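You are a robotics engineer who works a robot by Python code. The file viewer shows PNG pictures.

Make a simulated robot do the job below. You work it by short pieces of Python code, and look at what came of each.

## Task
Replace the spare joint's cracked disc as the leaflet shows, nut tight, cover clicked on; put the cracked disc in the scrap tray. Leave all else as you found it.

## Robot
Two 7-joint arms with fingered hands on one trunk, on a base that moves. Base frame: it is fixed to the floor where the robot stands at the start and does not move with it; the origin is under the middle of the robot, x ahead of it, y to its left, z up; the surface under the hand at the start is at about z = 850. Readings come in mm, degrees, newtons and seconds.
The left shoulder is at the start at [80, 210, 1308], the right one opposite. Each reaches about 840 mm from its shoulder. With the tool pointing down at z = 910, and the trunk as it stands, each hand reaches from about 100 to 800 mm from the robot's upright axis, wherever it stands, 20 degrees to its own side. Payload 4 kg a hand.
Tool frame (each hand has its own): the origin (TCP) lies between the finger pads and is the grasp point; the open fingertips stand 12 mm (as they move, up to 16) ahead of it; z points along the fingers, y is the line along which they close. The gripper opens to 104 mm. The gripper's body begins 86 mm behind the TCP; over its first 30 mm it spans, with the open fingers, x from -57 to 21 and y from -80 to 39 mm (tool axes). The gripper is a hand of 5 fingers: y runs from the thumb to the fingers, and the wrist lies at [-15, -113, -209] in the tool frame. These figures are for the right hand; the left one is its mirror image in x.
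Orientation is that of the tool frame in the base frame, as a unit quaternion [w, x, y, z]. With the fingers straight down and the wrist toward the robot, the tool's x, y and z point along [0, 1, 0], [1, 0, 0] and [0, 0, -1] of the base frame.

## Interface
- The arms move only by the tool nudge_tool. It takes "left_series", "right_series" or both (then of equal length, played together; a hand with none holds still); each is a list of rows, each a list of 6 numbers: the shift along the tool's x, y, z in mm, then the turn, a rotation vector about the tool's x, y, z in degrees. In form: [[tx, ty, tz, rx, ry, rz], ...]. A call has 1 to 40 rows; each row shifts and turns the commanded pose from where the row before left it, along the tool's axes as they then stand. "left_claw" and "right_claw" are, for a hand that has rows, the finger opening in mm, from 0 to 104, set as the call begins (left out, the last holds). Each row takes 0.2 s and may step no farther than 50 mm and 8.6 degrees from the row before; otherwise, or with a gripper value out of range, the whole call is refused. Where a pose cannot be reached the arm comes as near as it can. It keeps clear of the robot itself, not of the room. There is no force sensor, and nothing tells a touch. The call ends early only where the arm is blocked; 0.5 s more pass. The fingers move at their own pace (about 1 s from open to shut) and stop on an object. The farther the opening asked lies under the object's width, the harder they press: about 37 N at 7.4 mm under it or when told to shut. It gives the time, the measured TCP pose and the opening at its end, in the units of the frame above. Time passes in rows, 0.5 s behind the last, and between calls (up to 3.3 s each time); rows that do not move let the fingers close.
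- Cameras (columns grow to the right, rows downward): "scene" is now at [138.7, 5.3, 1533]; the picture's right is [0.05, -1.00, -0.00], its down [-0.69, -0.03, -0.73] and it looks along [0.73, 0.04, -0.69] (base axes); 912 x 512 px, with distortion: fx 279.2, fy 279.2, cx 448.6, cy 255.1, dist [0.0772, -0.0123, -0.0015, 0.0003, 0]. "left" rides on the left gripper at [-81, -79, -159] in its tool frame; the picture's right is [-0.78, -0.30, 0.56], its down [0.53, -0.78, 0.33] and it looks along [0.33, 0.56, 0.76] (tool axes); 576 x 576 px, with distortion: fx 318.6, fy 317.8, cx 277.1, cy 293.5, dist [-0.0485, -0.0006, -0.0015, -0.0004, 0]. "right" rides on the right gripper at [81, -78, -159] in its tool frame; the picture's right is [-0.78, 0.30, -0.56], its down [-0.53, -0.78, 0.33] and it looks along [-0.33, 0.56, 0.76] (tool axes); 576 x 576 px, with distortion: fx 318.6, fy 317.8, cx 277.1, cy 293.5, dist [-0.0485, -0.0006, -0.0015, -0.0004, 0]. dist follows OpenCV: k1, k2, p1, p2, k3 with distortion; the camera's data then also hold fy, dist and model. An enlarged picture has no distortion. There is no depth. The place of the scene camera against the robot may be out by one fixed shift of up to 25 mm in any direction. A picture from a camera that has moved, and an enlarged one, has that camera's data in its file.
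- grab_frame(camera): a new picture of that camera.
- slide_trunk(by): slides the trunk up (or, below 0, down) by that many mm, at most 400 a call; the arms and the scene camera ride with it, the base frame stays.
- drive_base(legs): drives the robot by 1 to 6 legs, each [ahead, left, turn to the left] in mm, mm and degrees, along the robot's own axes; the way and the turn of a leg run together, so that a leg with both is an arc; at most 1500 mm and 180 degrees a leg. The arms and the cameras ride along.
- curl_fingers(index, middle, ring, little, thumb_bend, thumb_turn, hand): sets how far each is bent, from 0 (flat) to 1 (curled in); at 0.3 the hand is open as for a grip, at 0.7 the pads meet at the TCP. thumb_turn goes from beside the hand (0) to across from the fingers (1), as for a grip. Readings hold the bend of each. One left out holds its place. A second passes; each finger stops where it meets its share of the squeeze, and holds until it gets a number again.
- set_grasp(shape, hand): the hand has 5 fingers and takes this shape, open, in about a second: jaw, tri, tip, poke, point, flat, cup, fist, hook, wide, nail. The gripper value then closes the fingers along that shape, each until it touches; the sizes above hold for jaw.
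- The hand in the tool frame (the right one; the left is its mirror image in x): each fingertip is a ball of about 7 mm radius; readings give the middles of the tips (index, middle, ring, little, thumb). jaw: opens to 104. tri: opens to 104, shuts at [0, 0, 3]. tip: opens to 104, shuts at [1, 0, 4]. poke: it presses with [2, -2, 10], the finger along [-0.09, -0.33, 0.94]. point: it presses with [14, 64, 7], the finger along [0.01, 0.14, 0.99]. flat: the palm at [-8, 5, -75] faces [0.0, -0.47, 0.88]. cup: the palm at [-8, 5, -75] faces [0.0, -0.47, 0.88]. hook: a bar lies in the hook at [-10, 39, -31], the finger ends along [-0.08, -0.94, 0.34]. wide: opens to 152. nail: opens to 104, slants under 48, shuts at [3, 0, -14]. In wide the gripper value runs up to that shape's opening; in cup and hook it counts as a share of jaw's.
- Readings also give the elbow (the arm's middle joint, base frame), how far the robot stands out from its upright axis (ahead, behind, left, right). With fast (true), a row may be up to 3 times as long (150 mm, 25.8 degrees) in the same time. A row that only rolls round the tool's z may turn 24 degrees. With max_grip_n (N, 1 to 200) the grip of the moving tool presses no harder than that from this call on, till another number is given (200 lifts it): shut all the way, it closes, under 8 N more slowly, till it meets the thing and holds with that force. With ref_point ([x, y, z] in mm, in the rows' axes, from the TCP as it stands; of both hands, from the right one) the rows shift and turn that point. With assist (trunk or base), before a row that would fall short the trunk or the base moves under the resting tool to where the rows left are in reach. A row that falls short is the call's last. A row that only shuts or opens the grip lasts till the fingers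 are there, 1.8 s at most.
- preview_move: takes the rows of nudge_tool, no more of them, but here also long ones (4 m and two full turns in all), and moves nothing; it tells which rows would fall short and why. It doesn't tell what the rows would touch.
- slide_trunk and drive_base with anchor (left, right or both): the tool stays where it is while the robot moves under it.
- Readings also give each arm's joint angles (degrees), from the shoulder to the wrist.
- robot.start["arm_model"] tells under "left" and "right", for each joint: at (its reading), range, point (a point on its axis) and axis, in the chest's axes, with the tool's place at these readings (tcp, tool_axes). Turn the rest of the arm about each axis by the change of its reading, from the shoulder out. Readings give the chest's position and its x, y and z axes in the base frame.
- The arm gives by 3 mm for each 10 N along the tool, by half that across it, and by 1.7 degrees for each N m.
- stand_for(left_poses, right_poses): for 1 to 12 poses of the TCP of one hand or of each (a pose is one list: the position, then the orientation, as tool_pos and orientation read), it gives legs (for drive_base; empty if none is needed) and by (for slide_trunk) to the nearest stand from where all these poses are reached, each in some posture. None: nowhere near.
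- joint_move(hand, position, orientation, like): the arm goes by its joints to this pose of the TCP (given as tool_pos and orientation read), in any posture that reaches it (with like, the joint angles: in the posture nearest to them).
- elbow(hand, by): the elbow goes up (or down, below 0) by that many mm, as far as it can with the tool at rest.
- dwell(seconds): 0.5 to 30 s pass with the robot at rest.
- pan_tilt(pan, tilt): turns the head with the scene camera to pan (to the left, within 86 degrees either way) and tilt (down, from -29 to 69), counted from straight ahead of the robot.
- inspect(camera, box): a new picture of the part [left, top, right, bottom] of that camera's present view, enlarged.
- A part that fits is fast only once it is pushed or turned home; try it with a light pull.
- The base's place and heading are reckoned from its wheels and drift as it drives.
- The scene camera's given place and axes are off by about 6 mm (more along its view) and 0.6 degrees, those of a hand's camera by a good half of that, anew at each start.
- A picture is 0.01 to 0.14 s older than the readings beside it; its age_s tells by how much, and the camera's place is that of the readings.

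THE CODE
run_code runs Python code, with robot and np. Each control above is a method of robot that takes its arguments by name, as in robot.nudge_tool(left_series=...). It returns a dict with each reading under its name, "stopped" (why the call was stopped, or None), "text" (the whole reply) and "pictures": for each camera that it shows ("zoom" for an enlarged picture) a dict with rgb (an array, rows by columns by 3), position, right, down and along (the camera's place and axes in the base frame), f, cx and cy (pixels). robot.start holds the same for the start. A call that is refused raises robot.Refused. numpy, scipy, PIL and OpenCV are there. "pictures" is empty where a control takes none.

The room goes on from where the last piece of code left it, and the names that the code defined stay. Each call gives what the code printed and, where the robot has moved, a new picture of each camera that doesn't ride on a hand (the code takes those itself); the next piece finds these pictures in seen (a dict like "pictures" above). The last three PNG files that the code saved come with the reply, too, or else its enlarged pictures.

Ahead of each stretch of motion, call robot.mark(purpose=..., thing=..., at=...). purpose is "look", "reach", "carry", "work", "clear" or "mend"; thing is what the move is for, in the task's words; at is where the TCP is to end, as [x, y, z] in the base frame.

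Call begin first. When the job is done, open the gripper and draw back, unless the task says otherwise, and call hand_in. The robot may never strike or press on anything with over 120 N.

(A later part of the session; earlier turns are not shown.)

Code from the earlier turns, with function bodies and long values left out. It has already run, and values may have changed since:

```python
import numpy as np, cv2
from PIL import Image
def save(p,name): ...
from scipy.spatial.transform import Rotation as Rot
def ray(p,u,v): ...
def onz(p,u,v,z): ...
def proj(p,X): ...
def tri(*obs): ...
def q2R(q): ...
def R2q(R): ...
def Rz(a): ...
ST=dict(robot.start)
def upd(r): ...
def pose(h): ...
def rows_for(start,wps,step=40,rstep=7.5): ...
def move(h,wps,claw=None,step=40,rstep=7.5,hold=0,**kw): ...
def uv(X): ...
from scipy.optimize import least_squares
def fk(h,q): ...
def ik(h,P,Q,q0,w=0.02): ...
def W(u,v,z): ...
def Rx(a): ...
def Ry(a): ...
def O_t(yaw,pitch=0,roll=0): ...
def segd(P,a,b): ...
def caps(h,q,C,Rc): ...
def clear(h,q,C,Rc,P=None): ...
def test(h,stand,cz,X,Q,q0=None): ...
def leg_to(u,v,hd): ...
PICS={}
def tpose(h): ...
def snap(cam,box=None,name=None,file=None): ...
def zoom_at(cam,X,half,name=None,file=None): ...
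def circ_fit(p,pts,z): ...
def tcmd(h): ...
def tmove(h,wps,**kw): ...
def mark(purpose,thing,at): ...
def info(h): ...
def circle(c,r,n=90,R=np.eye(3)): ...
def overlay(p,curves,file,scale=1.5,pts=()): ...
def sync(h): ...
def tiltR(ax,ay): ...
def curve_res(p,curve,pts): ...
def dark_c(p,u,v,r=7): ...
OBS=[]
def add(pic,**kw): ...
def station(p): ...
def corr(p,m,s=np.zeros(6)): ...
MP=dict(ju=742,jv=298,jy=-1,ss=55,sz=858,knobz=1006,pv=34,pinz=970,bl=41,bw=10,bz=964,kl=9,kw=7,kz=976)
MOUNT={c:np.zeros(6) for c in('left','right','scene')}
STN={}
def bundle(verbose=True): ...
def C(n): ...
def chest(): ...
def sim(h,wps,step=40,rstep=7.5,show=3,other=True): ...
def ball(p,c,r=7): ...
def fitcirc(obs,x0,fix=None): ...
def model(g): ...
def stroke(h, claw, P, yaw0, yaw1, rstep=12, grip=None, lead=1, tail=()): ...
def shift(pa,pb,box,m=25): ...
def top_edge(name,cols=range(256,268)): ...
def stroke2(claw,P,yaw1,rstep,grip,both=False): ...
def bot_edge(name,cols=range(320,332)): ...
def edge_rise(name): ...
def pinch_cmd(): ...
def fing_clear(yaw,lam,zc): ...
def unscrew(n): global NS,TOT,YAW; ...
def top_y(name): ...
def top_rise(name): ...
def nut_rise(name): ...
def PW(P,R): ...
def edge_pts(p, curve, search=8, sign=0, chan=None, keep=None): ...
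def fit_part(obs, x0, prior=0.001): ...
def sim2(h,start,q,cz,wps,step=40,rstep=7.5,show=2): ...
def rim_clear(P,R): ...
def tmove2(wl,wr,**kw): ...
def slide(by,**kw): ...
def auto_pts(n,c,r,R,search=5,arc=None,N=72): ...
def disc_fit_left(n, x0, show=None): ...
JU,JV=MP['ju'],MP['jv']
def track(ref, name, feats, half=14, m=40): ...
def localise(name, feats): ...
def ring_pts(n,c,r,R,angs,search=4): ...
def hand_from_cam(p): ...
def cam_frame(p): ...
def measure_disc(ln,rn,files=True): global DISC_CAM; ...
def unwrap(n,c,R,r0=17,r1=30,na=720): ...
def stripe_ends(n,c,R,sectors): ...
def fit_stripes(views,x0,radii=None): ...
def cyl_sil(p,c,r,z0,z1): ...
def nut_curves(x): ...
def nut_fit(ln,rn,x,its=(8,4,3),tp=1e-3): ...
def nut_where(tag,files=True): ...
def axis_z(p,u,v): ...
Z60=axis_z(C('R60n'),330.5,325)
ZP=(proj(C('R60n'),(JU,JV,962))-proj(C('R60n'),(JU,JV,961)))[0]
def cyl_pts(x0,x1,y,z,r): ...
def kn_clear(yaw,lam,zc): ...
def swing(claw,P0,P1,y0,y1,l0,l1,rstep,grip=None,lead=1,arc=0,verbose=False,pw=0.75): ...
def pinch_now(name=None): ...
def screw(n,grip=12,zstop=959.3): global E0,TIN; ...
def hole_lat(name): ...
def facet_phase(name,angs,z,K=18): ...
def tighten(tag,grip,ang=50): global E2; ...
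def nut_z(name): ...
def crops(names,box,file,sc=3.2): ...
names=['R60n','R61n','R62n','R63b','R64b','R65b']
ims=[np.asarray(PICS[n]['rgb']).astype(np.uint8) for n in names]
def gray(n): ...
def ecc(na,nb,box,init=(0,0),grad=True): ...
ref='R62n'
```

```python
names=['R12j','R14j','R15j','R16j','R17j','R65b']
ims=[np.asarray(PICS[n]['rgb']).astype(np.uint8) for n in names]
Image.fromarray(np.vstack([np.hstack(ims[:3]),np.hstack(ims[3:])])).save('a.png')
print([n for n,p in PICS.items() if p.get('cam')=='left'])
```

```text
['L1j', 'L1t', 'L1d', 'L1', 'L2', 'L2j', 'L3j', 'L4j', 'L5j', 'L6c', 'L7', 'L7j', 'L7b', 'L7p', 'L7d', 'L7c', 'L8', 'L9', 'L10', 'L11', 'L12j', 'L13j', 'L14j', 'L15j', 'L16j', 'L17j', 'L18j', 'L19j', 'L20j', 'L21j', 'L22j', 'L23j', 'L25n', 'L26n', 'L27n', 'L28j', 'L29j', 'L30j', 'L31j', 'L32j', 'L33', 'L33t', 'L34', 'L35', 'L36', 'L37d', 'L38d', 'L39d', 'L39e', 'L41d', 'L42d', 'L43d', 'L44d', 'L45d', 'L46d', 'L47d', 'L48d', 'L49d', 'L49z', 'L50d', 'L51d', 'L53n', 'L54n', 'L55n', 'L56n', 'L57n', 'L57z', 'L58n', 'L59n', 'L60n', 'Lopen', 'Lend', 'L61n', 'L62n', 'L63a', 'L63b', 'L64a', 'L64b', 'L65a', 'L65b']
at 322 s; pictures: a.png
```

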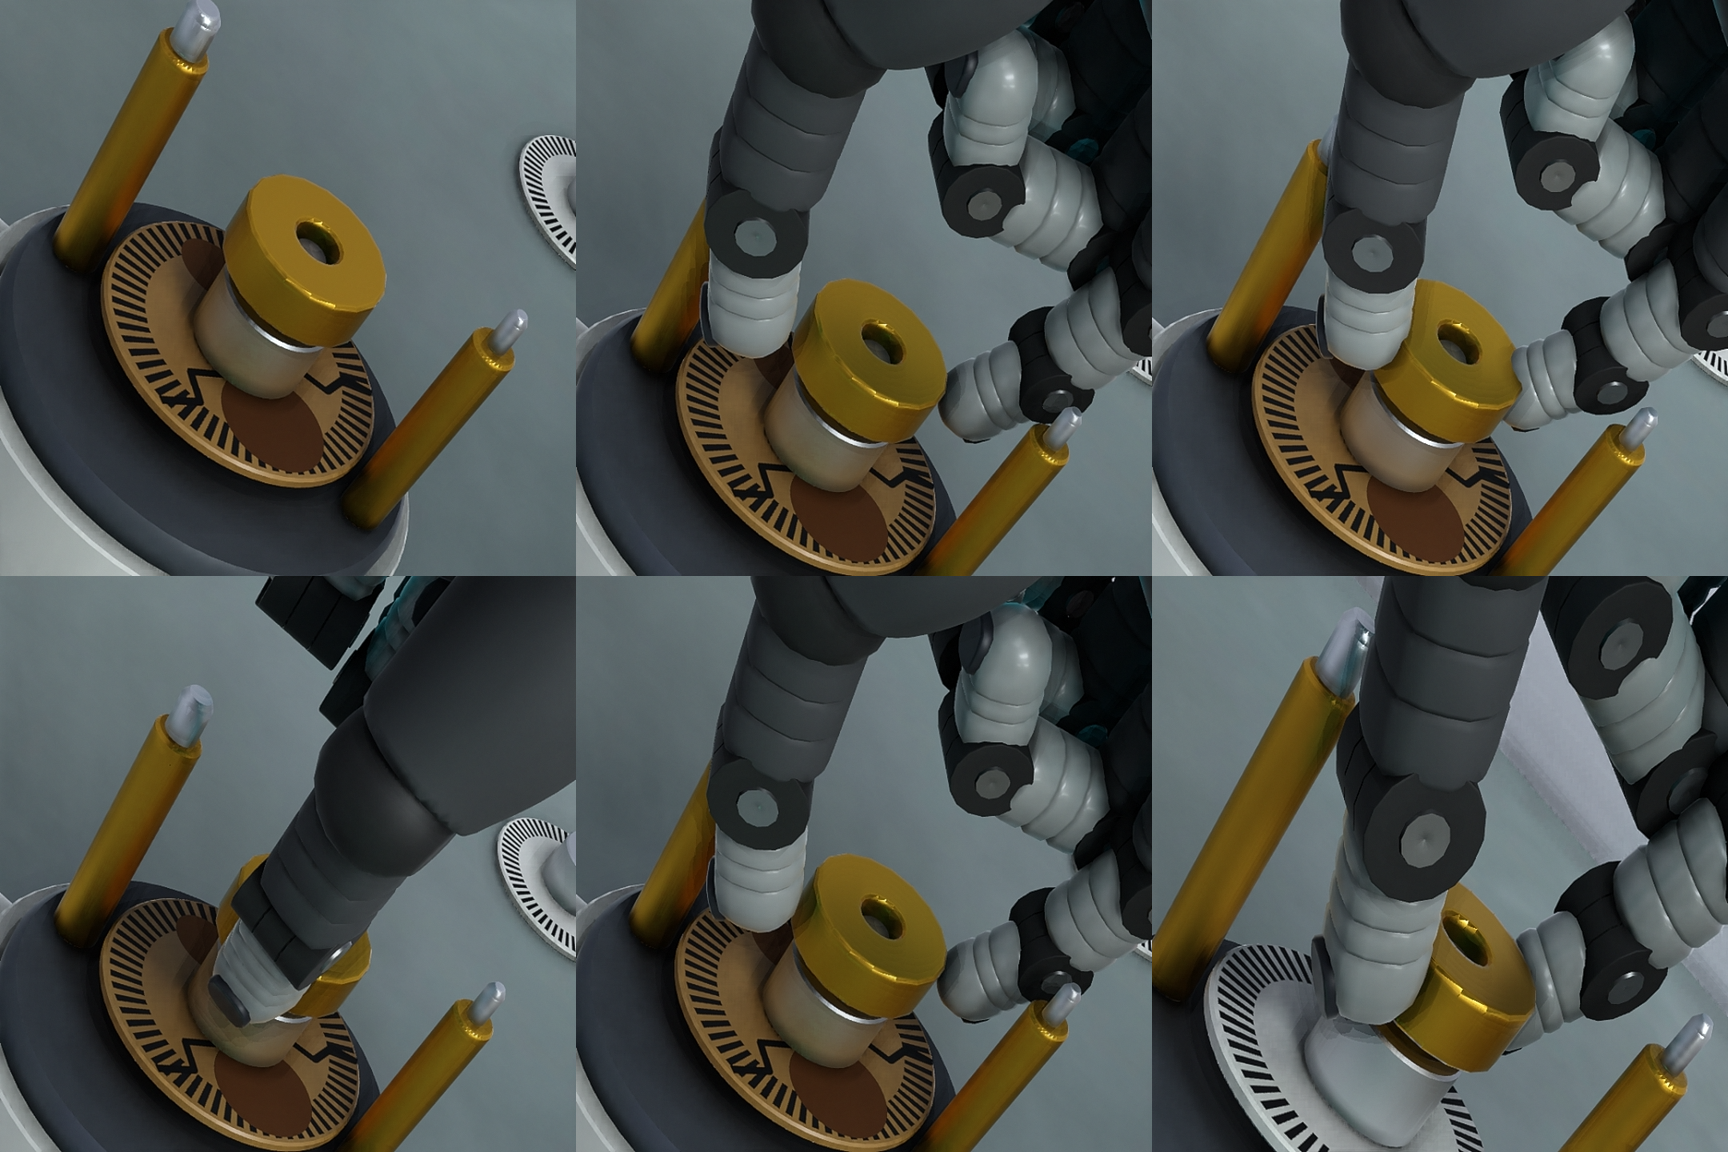

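```python
print(chest()); print(tpose('right'),tcmd('right')); print(MP)
```

```text
(array([ 320.06,  362.69, 1379.6 ]), array([[ 0.86,  0.5 ,  0.  ],
       [-0.5 ,  0.86,  0.  ],
       [-0.  , -0.  ,  1.  ]]))
(array([519.03, 207.33, 916.3 ]), array([[-0.06,  1.  , -0.  ],
       [ 1.  ,  0.06, -0.  ],
       [-0.  , -0.  , -1.  ]])) (array([520., 205., 915.]), array([[-0.05,  1.  , -0.  ],
       [ 1.  ,  0.05, -0.  ],
       [ 0.  ,  0.  , -1.  ]]))
{'ju': np.float64(739.0993576224207), 'jv': np.float64(297.5984273885974), 'jy': np.float64(-1.1023657067838464), 'ss': np.float64(54.97831546985542), 'sz': np.float64(861.0649077253264), 'knobz': np.float64(1007.3883022220011), 'pv': np.float64(34.0515299241567), 'pinz': np.float64(975.4421648224559), 'bl': np.float64(40.0712157344152), 'bw': np.float64(10.903852093604852), 'bz': np.float64(969.7013407703323), 'kl': np.float64(9.497360221578813), 'kw': np.float64(7.570237612087126), 'kz': np.float64(982.5431571041229), 'nutz': np.float64(958.4704743797031), 'shz': np.float64(955.4577807087059)}
at 322 s; pictures: none, as the robot has not moved
```

```python
p,R=tcmd('left')
mark('clear','nut',(p[0],p[1],p[2]+85))
r=upd(robot.nudge_tool(left_series=[[0]*6]*2,left_claw=33)); print(ST['left_width'],ST['left_fingertips'][0],ST['left_fingertips'][4],tpose('left')[0])
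slide(85)
q=PICS['R12j']; print(q['f'],q['cx'],q['cy'])
f=zoom_at('right',np.array([JU,JV,950.]),50,'R66j','a.png'); print(f['f'],f['position'],f['along'],q['position'],q['along'])
snap('left',[175,230,375,430],'L66j','b.png')
```

```text
31.7 [-0.1, 23.1, 4.3] [0.3, -24.4, 2.6] [739.11 295.54 955.2 ]
slide None 81.0
left [ 737.4   295.51 1040.8 ] err [-3.38 -1.81  3.9 ]
right [ 518.78  206.04 1000.9 ] err [-1.22  1.04  0.9 ]
1834.2 458.8 1204.9
1761.4 [ 438.54  284.3  1161.3 ] [ 0.57 -0.3  -0.76] [ 439.41  284.   1159.3 ] [ 0.57 -0.31 -0.76]
at 325 s; pictures: scene, a.png, b.png
```

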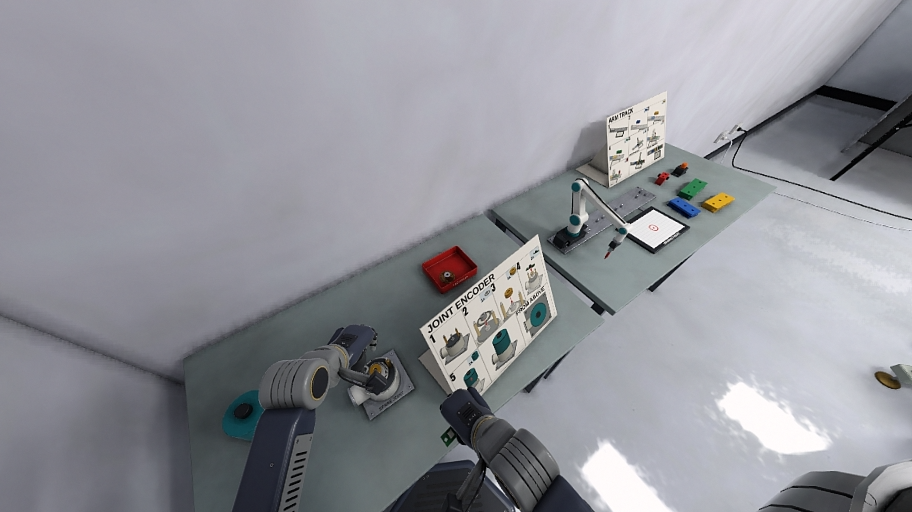

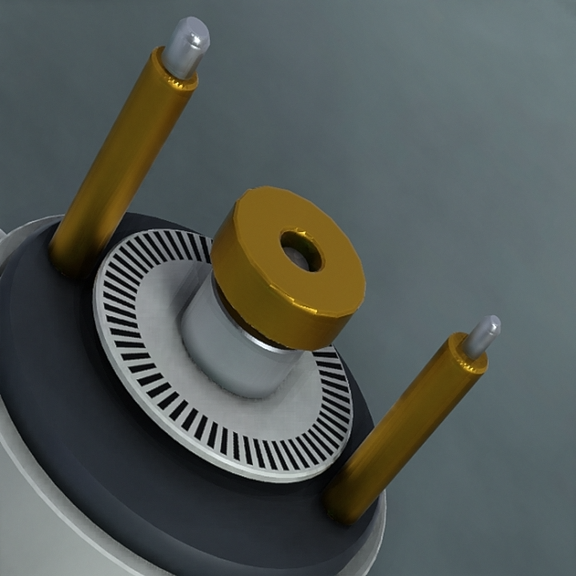

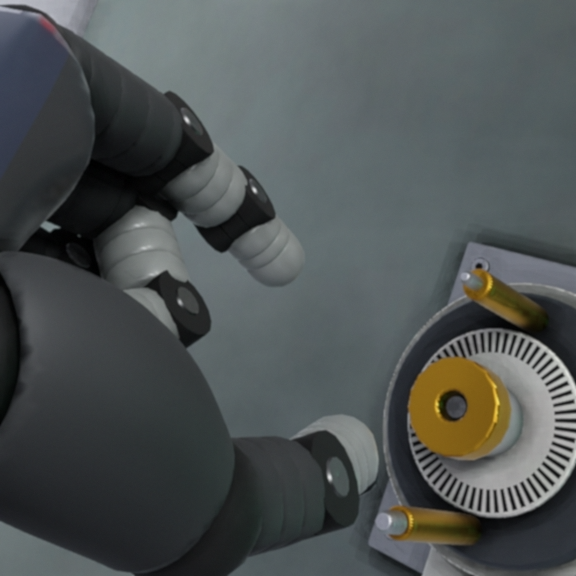

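```python
def warp_to(na,nb,P0,nrm):
    # warp picture nb into the view of na through a plane
    a,b=PICS[na],PICS[nb]
    pts=np.array([[50,50],[520,50],[520,520],[50,520]],np.float32); X=[]
    for u,v in pts:
        o,d=ray(a,u,v); X.append(o+d*((P0-o)@nrm)/(d@nrm))
    H=cv2.getPerspectiveTransform(pts,proj(b,np.array(X)).astype(np.float32))
    return cv2.warpPerspective(np.asarray(b['rgb']).astype(np.uint8),H,(576,576),flags=cv2.INTER_CUBIC|cv2.WARP_INVERSE_MAP)
w=warp_to('R12j','R66j',np.array([JU,JV,950.]),np.array([1.,0,0]))
PICS['tmpw']=dict(PICS['R12j'],rgb=w)
res={}
for k,bx in dict(pinL=(150,20,225,100),pinR=(460,300,540,385),baseL=(45,215,100,280),baseR=(335,480,395,540),nutTop=(245,165,385,250),hole=(290,212,350,272),nutbot=(290,322,375,356),rim=(232,305,300,350)).items():
    d0,s=shift(PICS['R12j'],PICS['tmpw'],bx,16)
    try: d,c=ecc('R12j','tmpw',bx,tuple(d0))
    except Exception as e: d,c=d0,-1
    res[k]=d; print(k,d0,round(s,2),d,round(c,2))
zp=proj(PICS['R12j'],[JU,JV,959.])[0]-proj(PICS['R12j'],[JU,JV,958.])[0]; print('px per mm',zp)
A=np.asarray(PICS['R12j']['rgb']).astype(np.uint8)
Image.fromarray(np.hstack([cv2.resize(i[150:420,170:420],None,fx=3.5,fy=3.5,interpolation=cv2.INTER_CUBIC) for i in (A,w)])).save('a.png')
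```

```text
Traceback (most recent call last):
  File "code122", line 13, in <module>
    d0,s=shift(PICS['R12j'],PICS['tmpw'],bx,16)
         ~~~~~^^^^^^^^^^^^^^^^^^^^^^^^^^^^^^^^^
  File "code41", line 14, in shift
    A,B=gray(pa),gray(pb); x0,y0,x1,y1=box; T=A[y0:y1,x0:x1]
        ~~~~^^^^
  File "code117", line 2, in gray
    return cv2.cvtColor(np.asarray(PICS[n]['rgb']).astype(np.uint8),cv2.COLOR_RGB2GRAY).astype(np.float32)
                                   ~~~~^^^
TypeError: unhashable type: 'dict'
at 325 s; pictures: none, as the robot has not moved
```

```python
def gray(n):
    p=PICS[n] if isinstance(n,str) else n
    return cv2.cvtColor(np.asarray(p['rgb']).astype(np.uint8),cv2.COLOR_RGB2GRAY).astype(np.float32)
res={}
for k,bx in dict(pinL=(150,20,225,100),pinR=(460,300,540,385),baseL=(45,215,100,280),baseR=(335,480,395,540),nutTop=(245,165,385,250),hole=(290,212,350,272),nutbot=(290,322,375,356),rim=(232,305,300,350)).items():
    d0,s=shift(PICS['R12j'],PICS['tmpw'],bx,16)
    try: d,c=ecc('R12j','tmpw',bx,tuple(d0))
    except Exception as e: d,c=d0,-1
    res[k]=d; print(k,d0,round(s,2),d,round(c,2))
zp=proj(PICS['R12j'],[JU,JV,959.])[0]-proj(PICS['R12j'],[JU,JV,958.])[0]; print('px per mm',zp)
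A=np.asarray(PICS['R12j']['rgb']).astype(np.uint8)
Image.fromarray(np.hstack([cv2.resize(i[150:420,170:420],None,fx=3.5,fy=3.5,interpolation=cv2.INTER_CUBIC) for i in (A,w)])).save('a.png')
```

```text
pinL [ -2.68 -16.  ] 0.94 [ -2.65 -15.51] 0.96
pinR [ -1.43 -12.82] 0.97 [ -1.5 -12.7] 0.98
baseL [ -3.95 -13.26] 0.99 [ -3.96 -13.47] 0.94
baseR [ -3.04 -10.44] 0.98 [ -2.3  -11.52] 0.91
nutTop [ -2.5  -13.93] 0.97 [ -2.53 -13.86] 0.97
hole [ -2.04 -13.49] 0.98 [ -2.32 -13.56] 0.99
nutbot [ -6.8  -15.22] 0.62 [ -7.   -15.07] 0.7
rim [ -3.1  -13.91] 0.91 [ -3.25 -13.94] 0.95
px per mm [ 2.91 -4.19]
at 325 s; pictures: a.png
```

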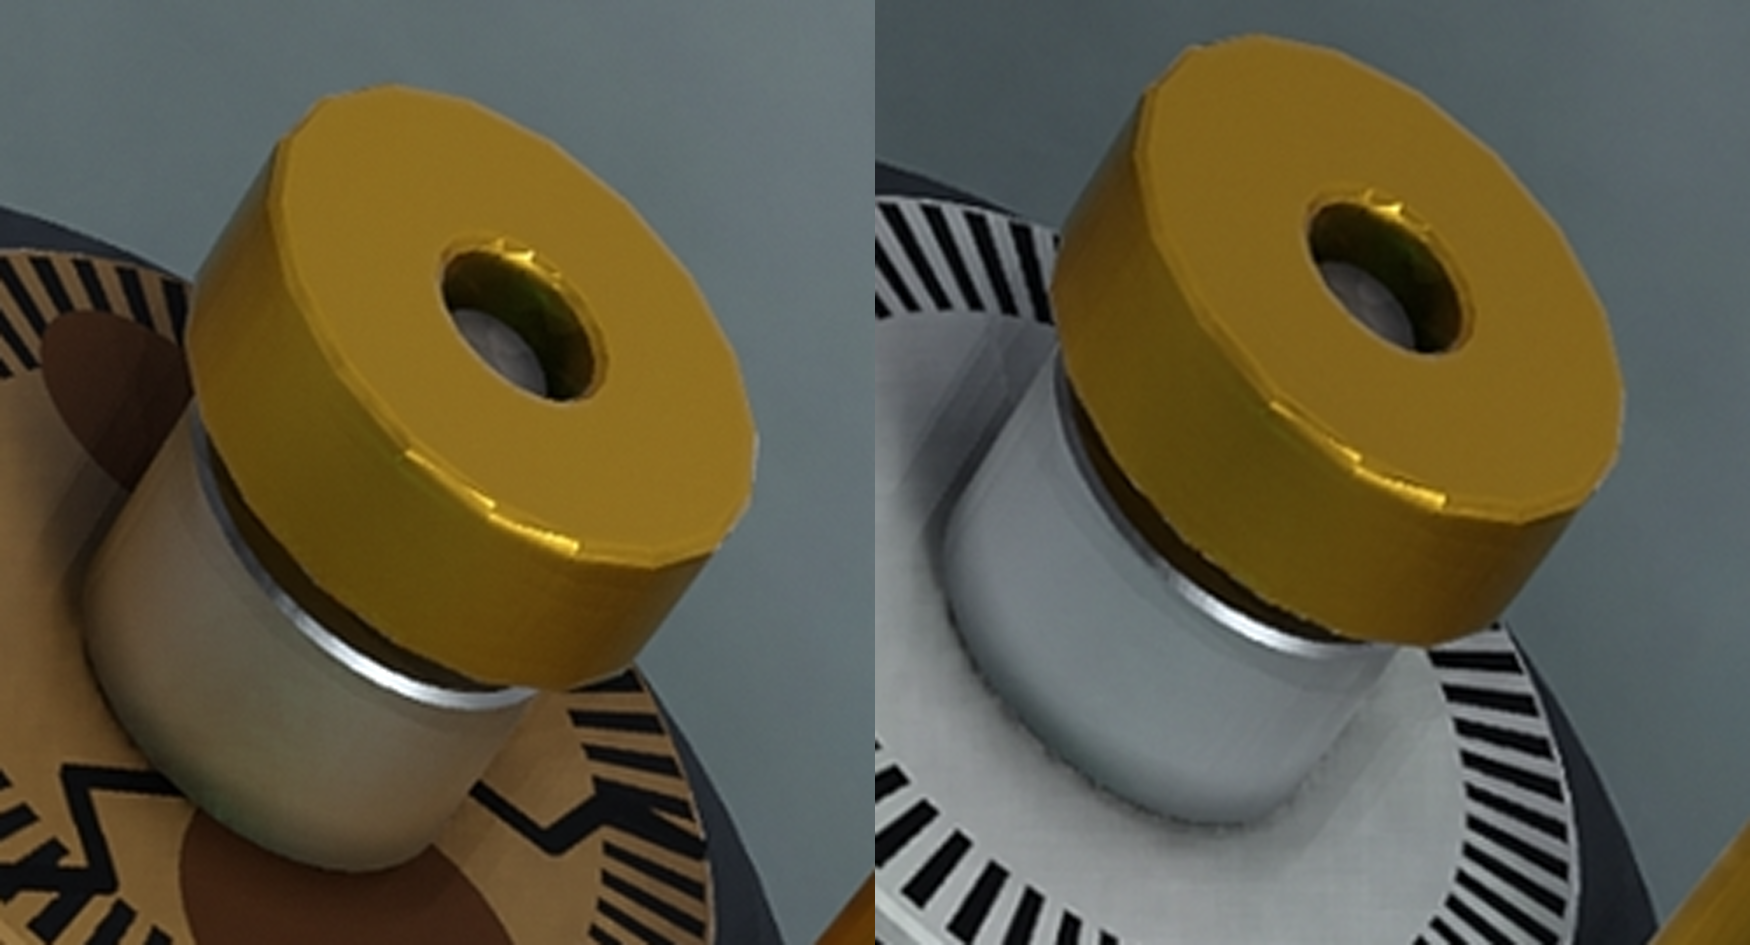

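```python
snap('right',[150,250,330,430],'R66b')
names=['R10j','R11j','R66b']
ims=[np.asarray(PICS[n]['rgb']).astype(np.uint8) for n in names]
Image.fromarray(np.hstack(ims)).save('a.png')
ims=[np.asarray(PICS[n]['rgb']).astype(np.uint8) for n in ['L9','L10','L11']]
Image.fromarray(np.hstack(ims)).save('b.png')
info('right'); print(ST['right_width'])
for n in ['R10j','R11j','L9','L10','L11']: print(n,PICS[n]['f'],PICS[n]['cx'],PICS[n]['cy'],PICS[n]['position'],PICS[n]['hand']['right'][0])
```

```text
q [-19.9, -32.9, -16.3, 116.3, -10.0, -47.7, 1.7] elbow [ 108.49  166.32 1217.3 ] chest [431.6, 216.6, 1460.2] 
 tips [[0.8, 10.9, 3.1], [-7.9, -1.9, -59.1], [-24.9, -3.7, -65.7], [-37.0, -5.6, -70.3], [0.1, -14.5, 3.1]] bend [0.66, 1.0, 1.0, 1.0, 0.65, 1.0]
10.5
R10j 1000.2 407.0 137.7 [ 661.38  382.1  1139.9 ] [738.42 300.54 981.5 ]
R11j 1000.2 407.0 137.7 [ 662.29  381.71 1155.6 ] [738.49 299.27 997.8 ]
L9 1131.1 -479.4 1019.7 [ 708.5   509.49 1169.6 ] [738.07 300.61 981.3 ]
L10 1131.1 -479.4 1019.7 [ 708.59  509.53 1169.6 ] [738.42 300.54 981.5 ]
L11 1114.3 -473.1 1087.5 [ 708.63  509.44 1169.6 ] [738.49 299.27 997.8 ]
at 325 s; pictures: a.png, b.png
```

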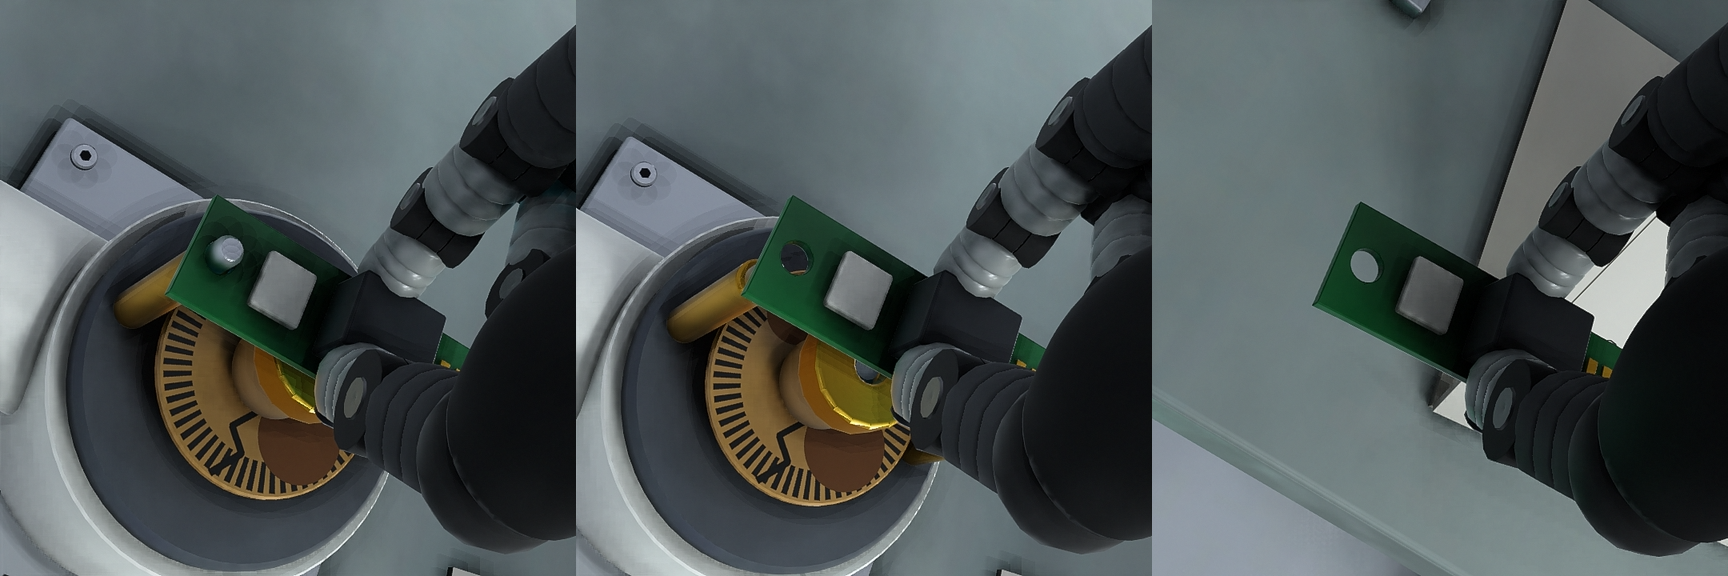

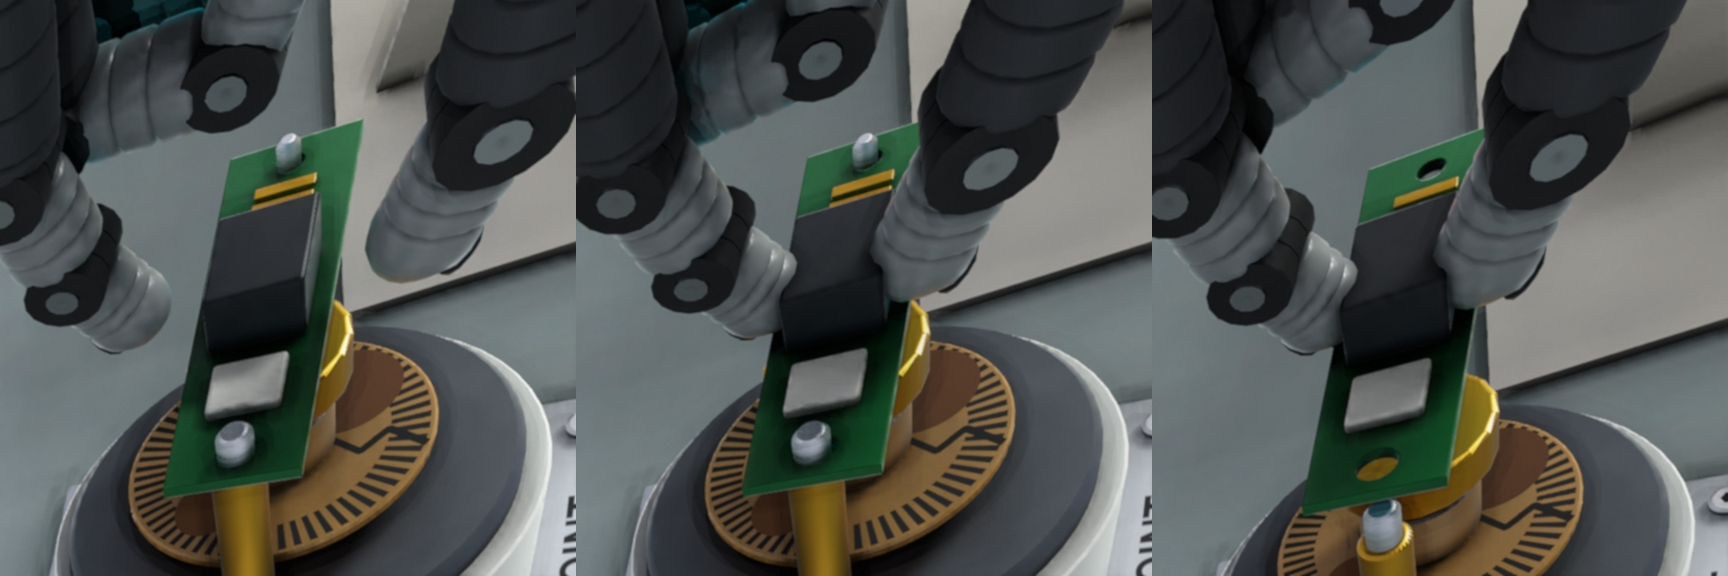

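```python
mark('carry','board',(738.4,299,998))
tmove2([((775,370,1035),O_t(-47)),((820,500,1010),O_t(-50))],
       [((535,232,1003),O_t(3)),((555,262,1005),O_t(2)),((640,296,1010),O_t(0)),((700,298,1006),O_t(-0.9)),((738.4,299,998),O_t(-0.9))])
snap('right',[150,250,330,430],'R67j')
q=PICS['L11']; print(q['f'],q['cx'],q['cy'])
zoom_at('left',np.array([JU,JV,975.]),82,'L67j')
Image.fromarray(np.hstack([np.asarray(PICS[n]['rgb']).astype(np.uint8) for n in ['R67j','L67j']])).resize((1920,960),Image.BICUBIC).save('a.png')
```

```text
left [ 822.03  498.73 1013.8 ] err [ 2.03 -1.27  3.8 ] w 31.7 None
right [738.27 300.37 998.4 ] err [-0.13  1.37  0.4 ] w 10.5 None
1114.3 -473.1 1087.5
at 328 s; pictures: scene, a.png
```

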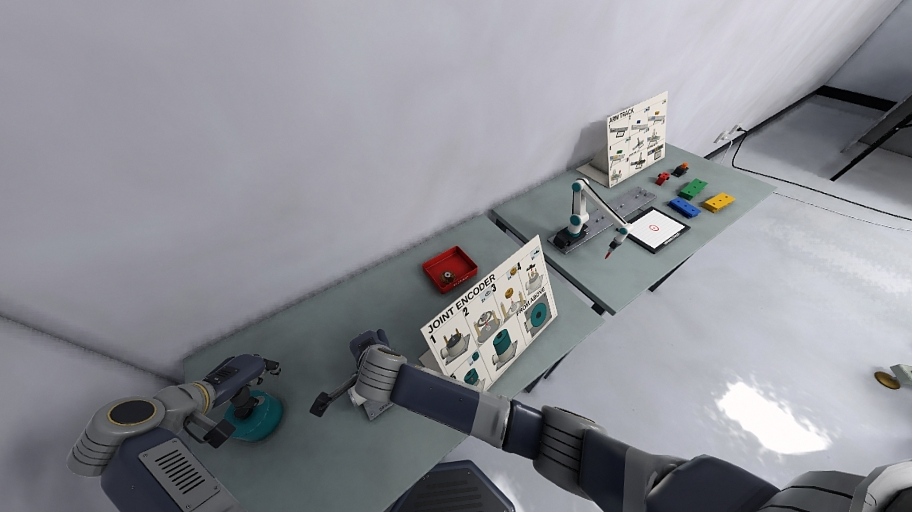

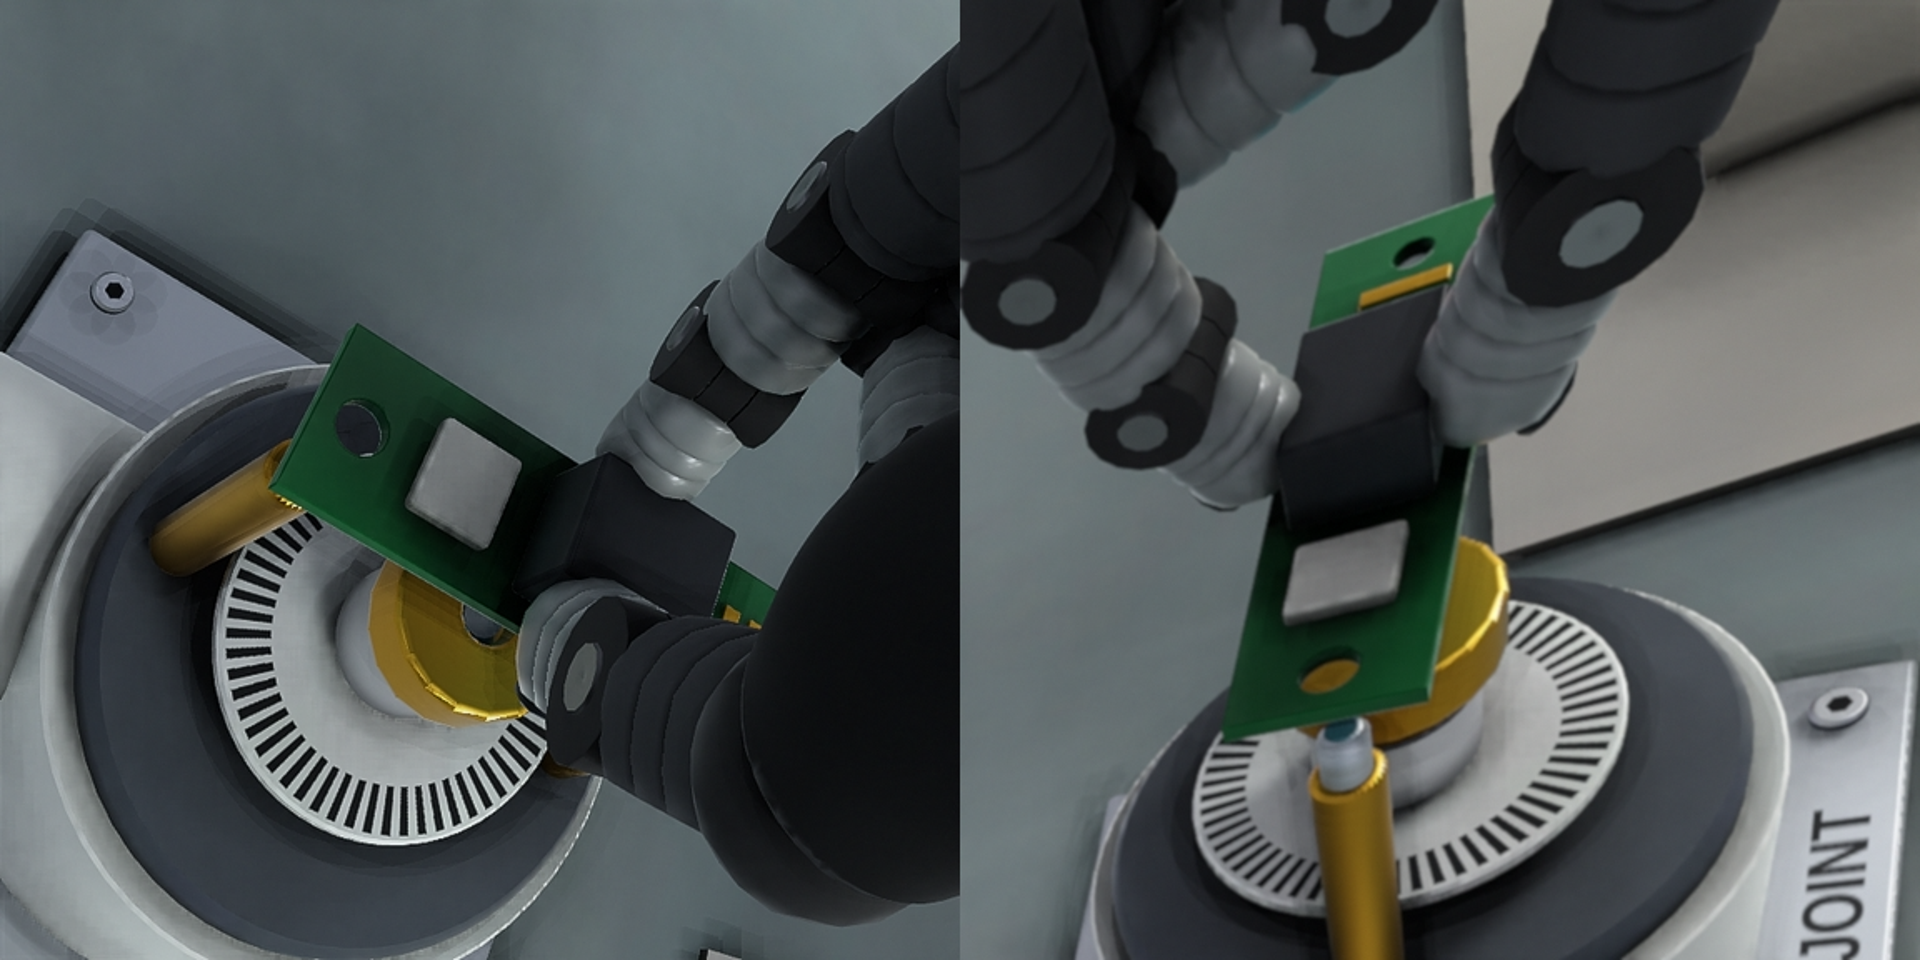

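```python
for o in OBS:
    if o[0] in('R8j','R10j','R11j','L8','L9','L10','L11'): print(o[0],o[1],round(o[2],1),round(o[3],1))
def big(n,box,file,sc=4):
    im=np.asarray(PICS[n]['rgb']).astype(np.uint8)[box[1]:box[3],box[0]:box[2]]
    im=cv2.resize(np.ascontiguousarray(im),None,fx=sc,fy=sc,interpolation=cv2.INTER_CUBIC)
    Image.fromarray(cv2.convertScaleAbs(im,alpha=1.4)).save(file)
snap('left',None,'L67f','c.png')
big('L67j',(130,100,380,500),'a.png',3); big('R67j',(140,170,480,400),'b.png',4)
```

```text
R8j pinL 124 191
R8j bBL 112 133
R8j bFL 54 242
R8j bBR 456 333
R8j kBL 276 216
R8j kFL 241 290
R8j kBR 362 263
L8 pinL 245 405
L8 pinR 283 198
L8 bBL 194 449
L8 bFL 292 436
L8 bBR 242 213
L8 bFR 335 186
L8 sFR 492.4 397.1
R10j sBL 85.1 155.1
R10j pinL 232 247
R11j sBL 68.7 172.5
at 328 s; pictures: c.png, a.png, b.png
```

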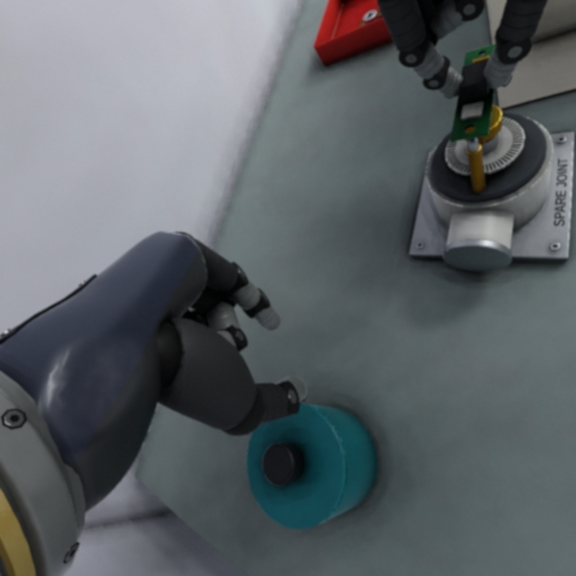

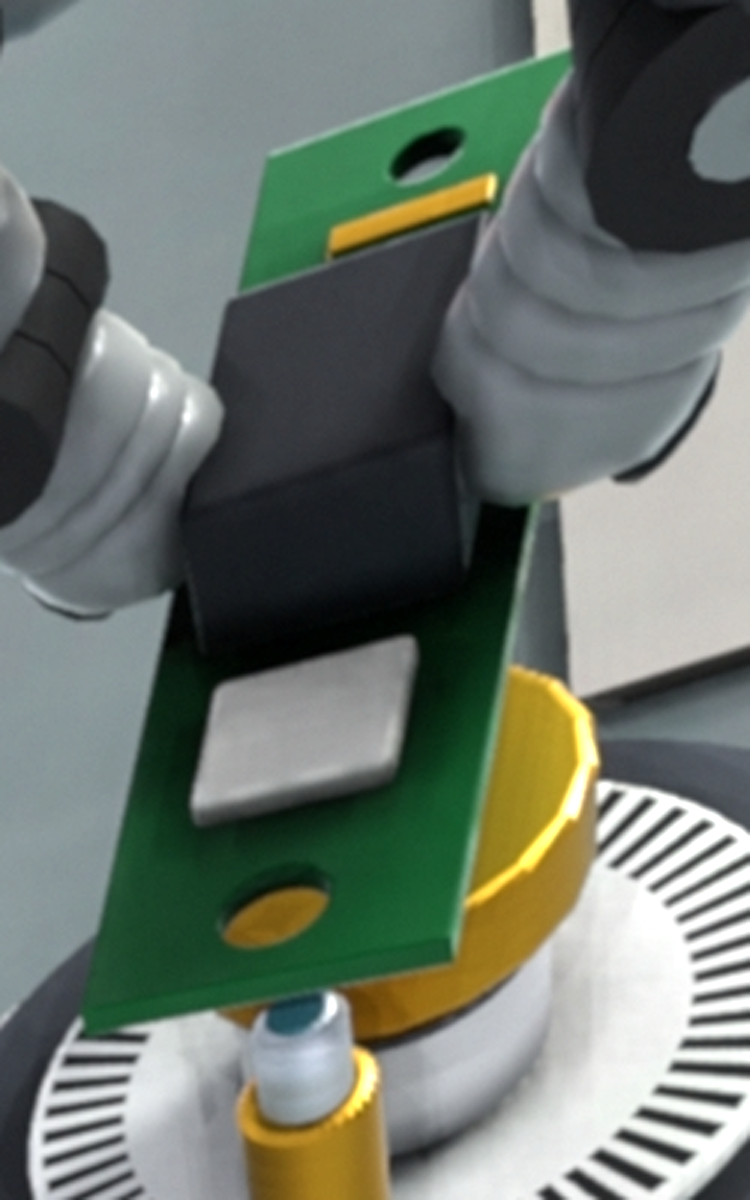

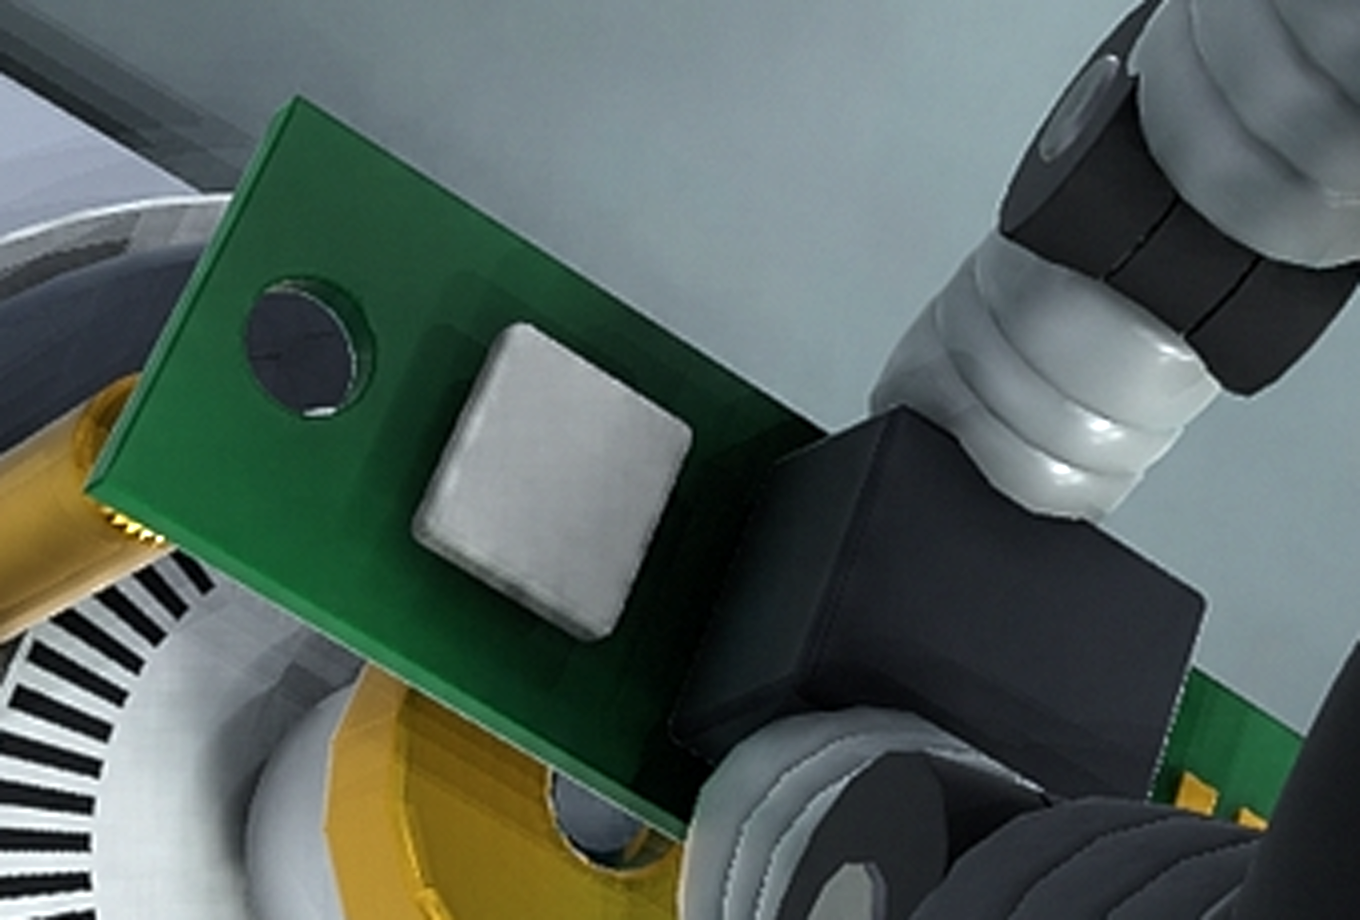

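```python
M=model(MP)
def screws(cam,keys,tag):
    obs=[];ims=[]
    for k in keys:
        f=zoom_at(cam,M[k],48,tag+k); g=proj(C(tag+k),M[k])[0]
        # darkest blob near the prediction, inside the bright head
        G=cv2.GaussianBlur(gray(f),(0,0),3)-cv2.GaussianBlur(gray(f),(0,0),10); x0,y0=int(g[0])-16,int(g[1])-16
        j,i=np.unravel_index(G[y0:y0+33,x0:x0+33].argmin(),(33,33)); u,v=dark_c(f,x0+i,y0+j,12)
        obs.append((tag+k,k,u,v)); im=np.asarray(f['rgb']).astype(np.uint8).copy(); cv2.drawMarker(im,(int(round(u)),int(round(v))),(255,0,0),cv2.MARKER_CROSS,7,1)
        ims.append(cv2.resize(cv2.getRectSubPix(im,(120,120),(float(g[0]),float(g[1]))),None,fx=3,fy=3)); print(k,np.round([u-g[0],v-g[1]],1))
    return obs,np.hstack(ims)
def loc_obs(obs,sp=.8,sr=.12):
    cam=PICS[obs[0][0]]['cam']
    def f(s):
        return np.r_[np.concatenate([(proj(corr(PICS[n],MOUNT[cam],s),M[k])[0]-[u,v])/(0.8*PICS[n]['f']/1100) for n,k,u,v in obs]),s/([sp]*3+[sr]*3)]
    s=least_squares(f,np.zeros(6)); STN[station(PICS[obs[0][0]])]=s.x; print(cam,'loc',s.x,np.round(s.fun[:-6],1))
ol,a=screws('left',['sFR','sFL','sBL'],'L67'); orr,b=screws('right',['sBL','sFL','sFR'],'R67')
Image.fromarray(np.vstack([a,b])).save('a.png')
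```

```text
sFR [-11.9   7. ]
sFL [-9.  4.]
sBL [-5.8  5.4]
sBL [-0.1  0.9]
sFL [-6.4  4.6]
sFR [1.8 2.8]
at 328 s; pictures: a.png
```

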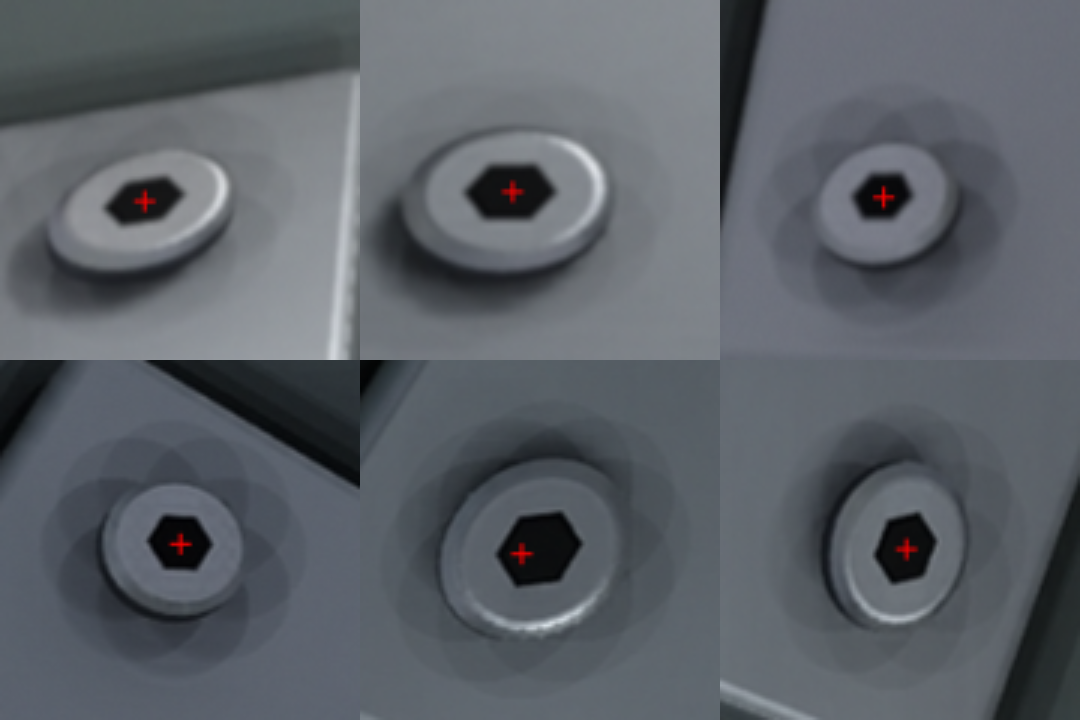

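```python
n,k,u,v=orr[1]; u,v=dark_c(PICS[n],u+6,v-2,20); orr[1]=(n,k,u,v)
ol2=ol+[('L67j','pinL',229,436.7)]
loc_obs(ol2); loc_obs(orr)
JC=np.array([MP['ju'],MP['jv'],MP['bz']])
def bpts():
    M=model(MP); B={k:M[k] for k in M if k[0] in 'bk' and k!='knob'}
    B['hL']=np.r_[M['pinL'][:2],MP['bz']]; B['hR']=np.r_[M['pinR'][:2],MP['bz']]; return B
def fit_board(obs,verbose=True):
    B=bpts()
    T=lambda x,P:JC+x[:3]+Rot.from_rotvec(np.radians(x[3:])).apply(P-JC)
    f=lambda x:np.concatenate([proj(C(n),T(x,B[k]))[0]-[u,v] for n,k,u,v in obs])
    s=least_squares(f,np.zeros(6)); x=s.x
    if verbose:
        print('board shift',x[:3],'rot',x[3:],'res',np.round(s.fun,1))
        print(' hL',T(x,B['hL'])-B['hL'],' hR',T(x,B['hR'])-B['hR'])
    return x
ob=[('L67j','bBL',158.3,437.7),('L67j','bFL',280,412),('L67j','bBR',219.3,151.7),('L67j','hL',221.5,401.7),('L67j','hR',272.2,151.5),('L67j','kBR',206,199),('L67j','kFR',290.7,170),
    ('R67j','bBL',214.4,193.6),('R67j','bFL',164.6,290.1),('R67j','hL',217.5,256.3),('R67j','kBL',365,271.4),('R67j','kBR',441,319)]
x67=fit_board(ob)
print(tri((C('L67j'),221.5,401.7),(C('R67j'),217.5,256.3)),bpts()['hL'])
big('L10',(130,100,380,500),'a.png',3); big('R10j',(140,170,480,400),'b.png',4)
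```

```text
left loc [-0.73 -0.11  0.28 -0.08 -0.03 -0.16] [ 0.5 -0.4 -0.7  0.2 -0.4 -0.   0.5  0.1]
right loc [ 0.26  0.02 -0.46  0.03 -0.02 -0.03] [ 0.1  0.2  0.1 -0.1 -0.3 -0.1]
board shift [ 0.15  0.92 16.42] rot [ 1.1   2.58 -0.66] res [-1.1  0.7  0.3  0.6  0.1  0.7 -0.1  0.3 -0.4  0.4 -0.5 -0.4  1.2 -1.3
 -1.3  0.8  0.5 -0.6 -0.9  0.4  2.1 -0.2  0.5  0.4]
 hL [ 0.56  0.9  17.04]  hR [-0.26  0.93 15.81]
(array([740.35, 332.46, 986.81]), [0.09, 0.09]) [739.75 331.64 969.7 ]
at 328 s; pictures: a.png, b.png
```

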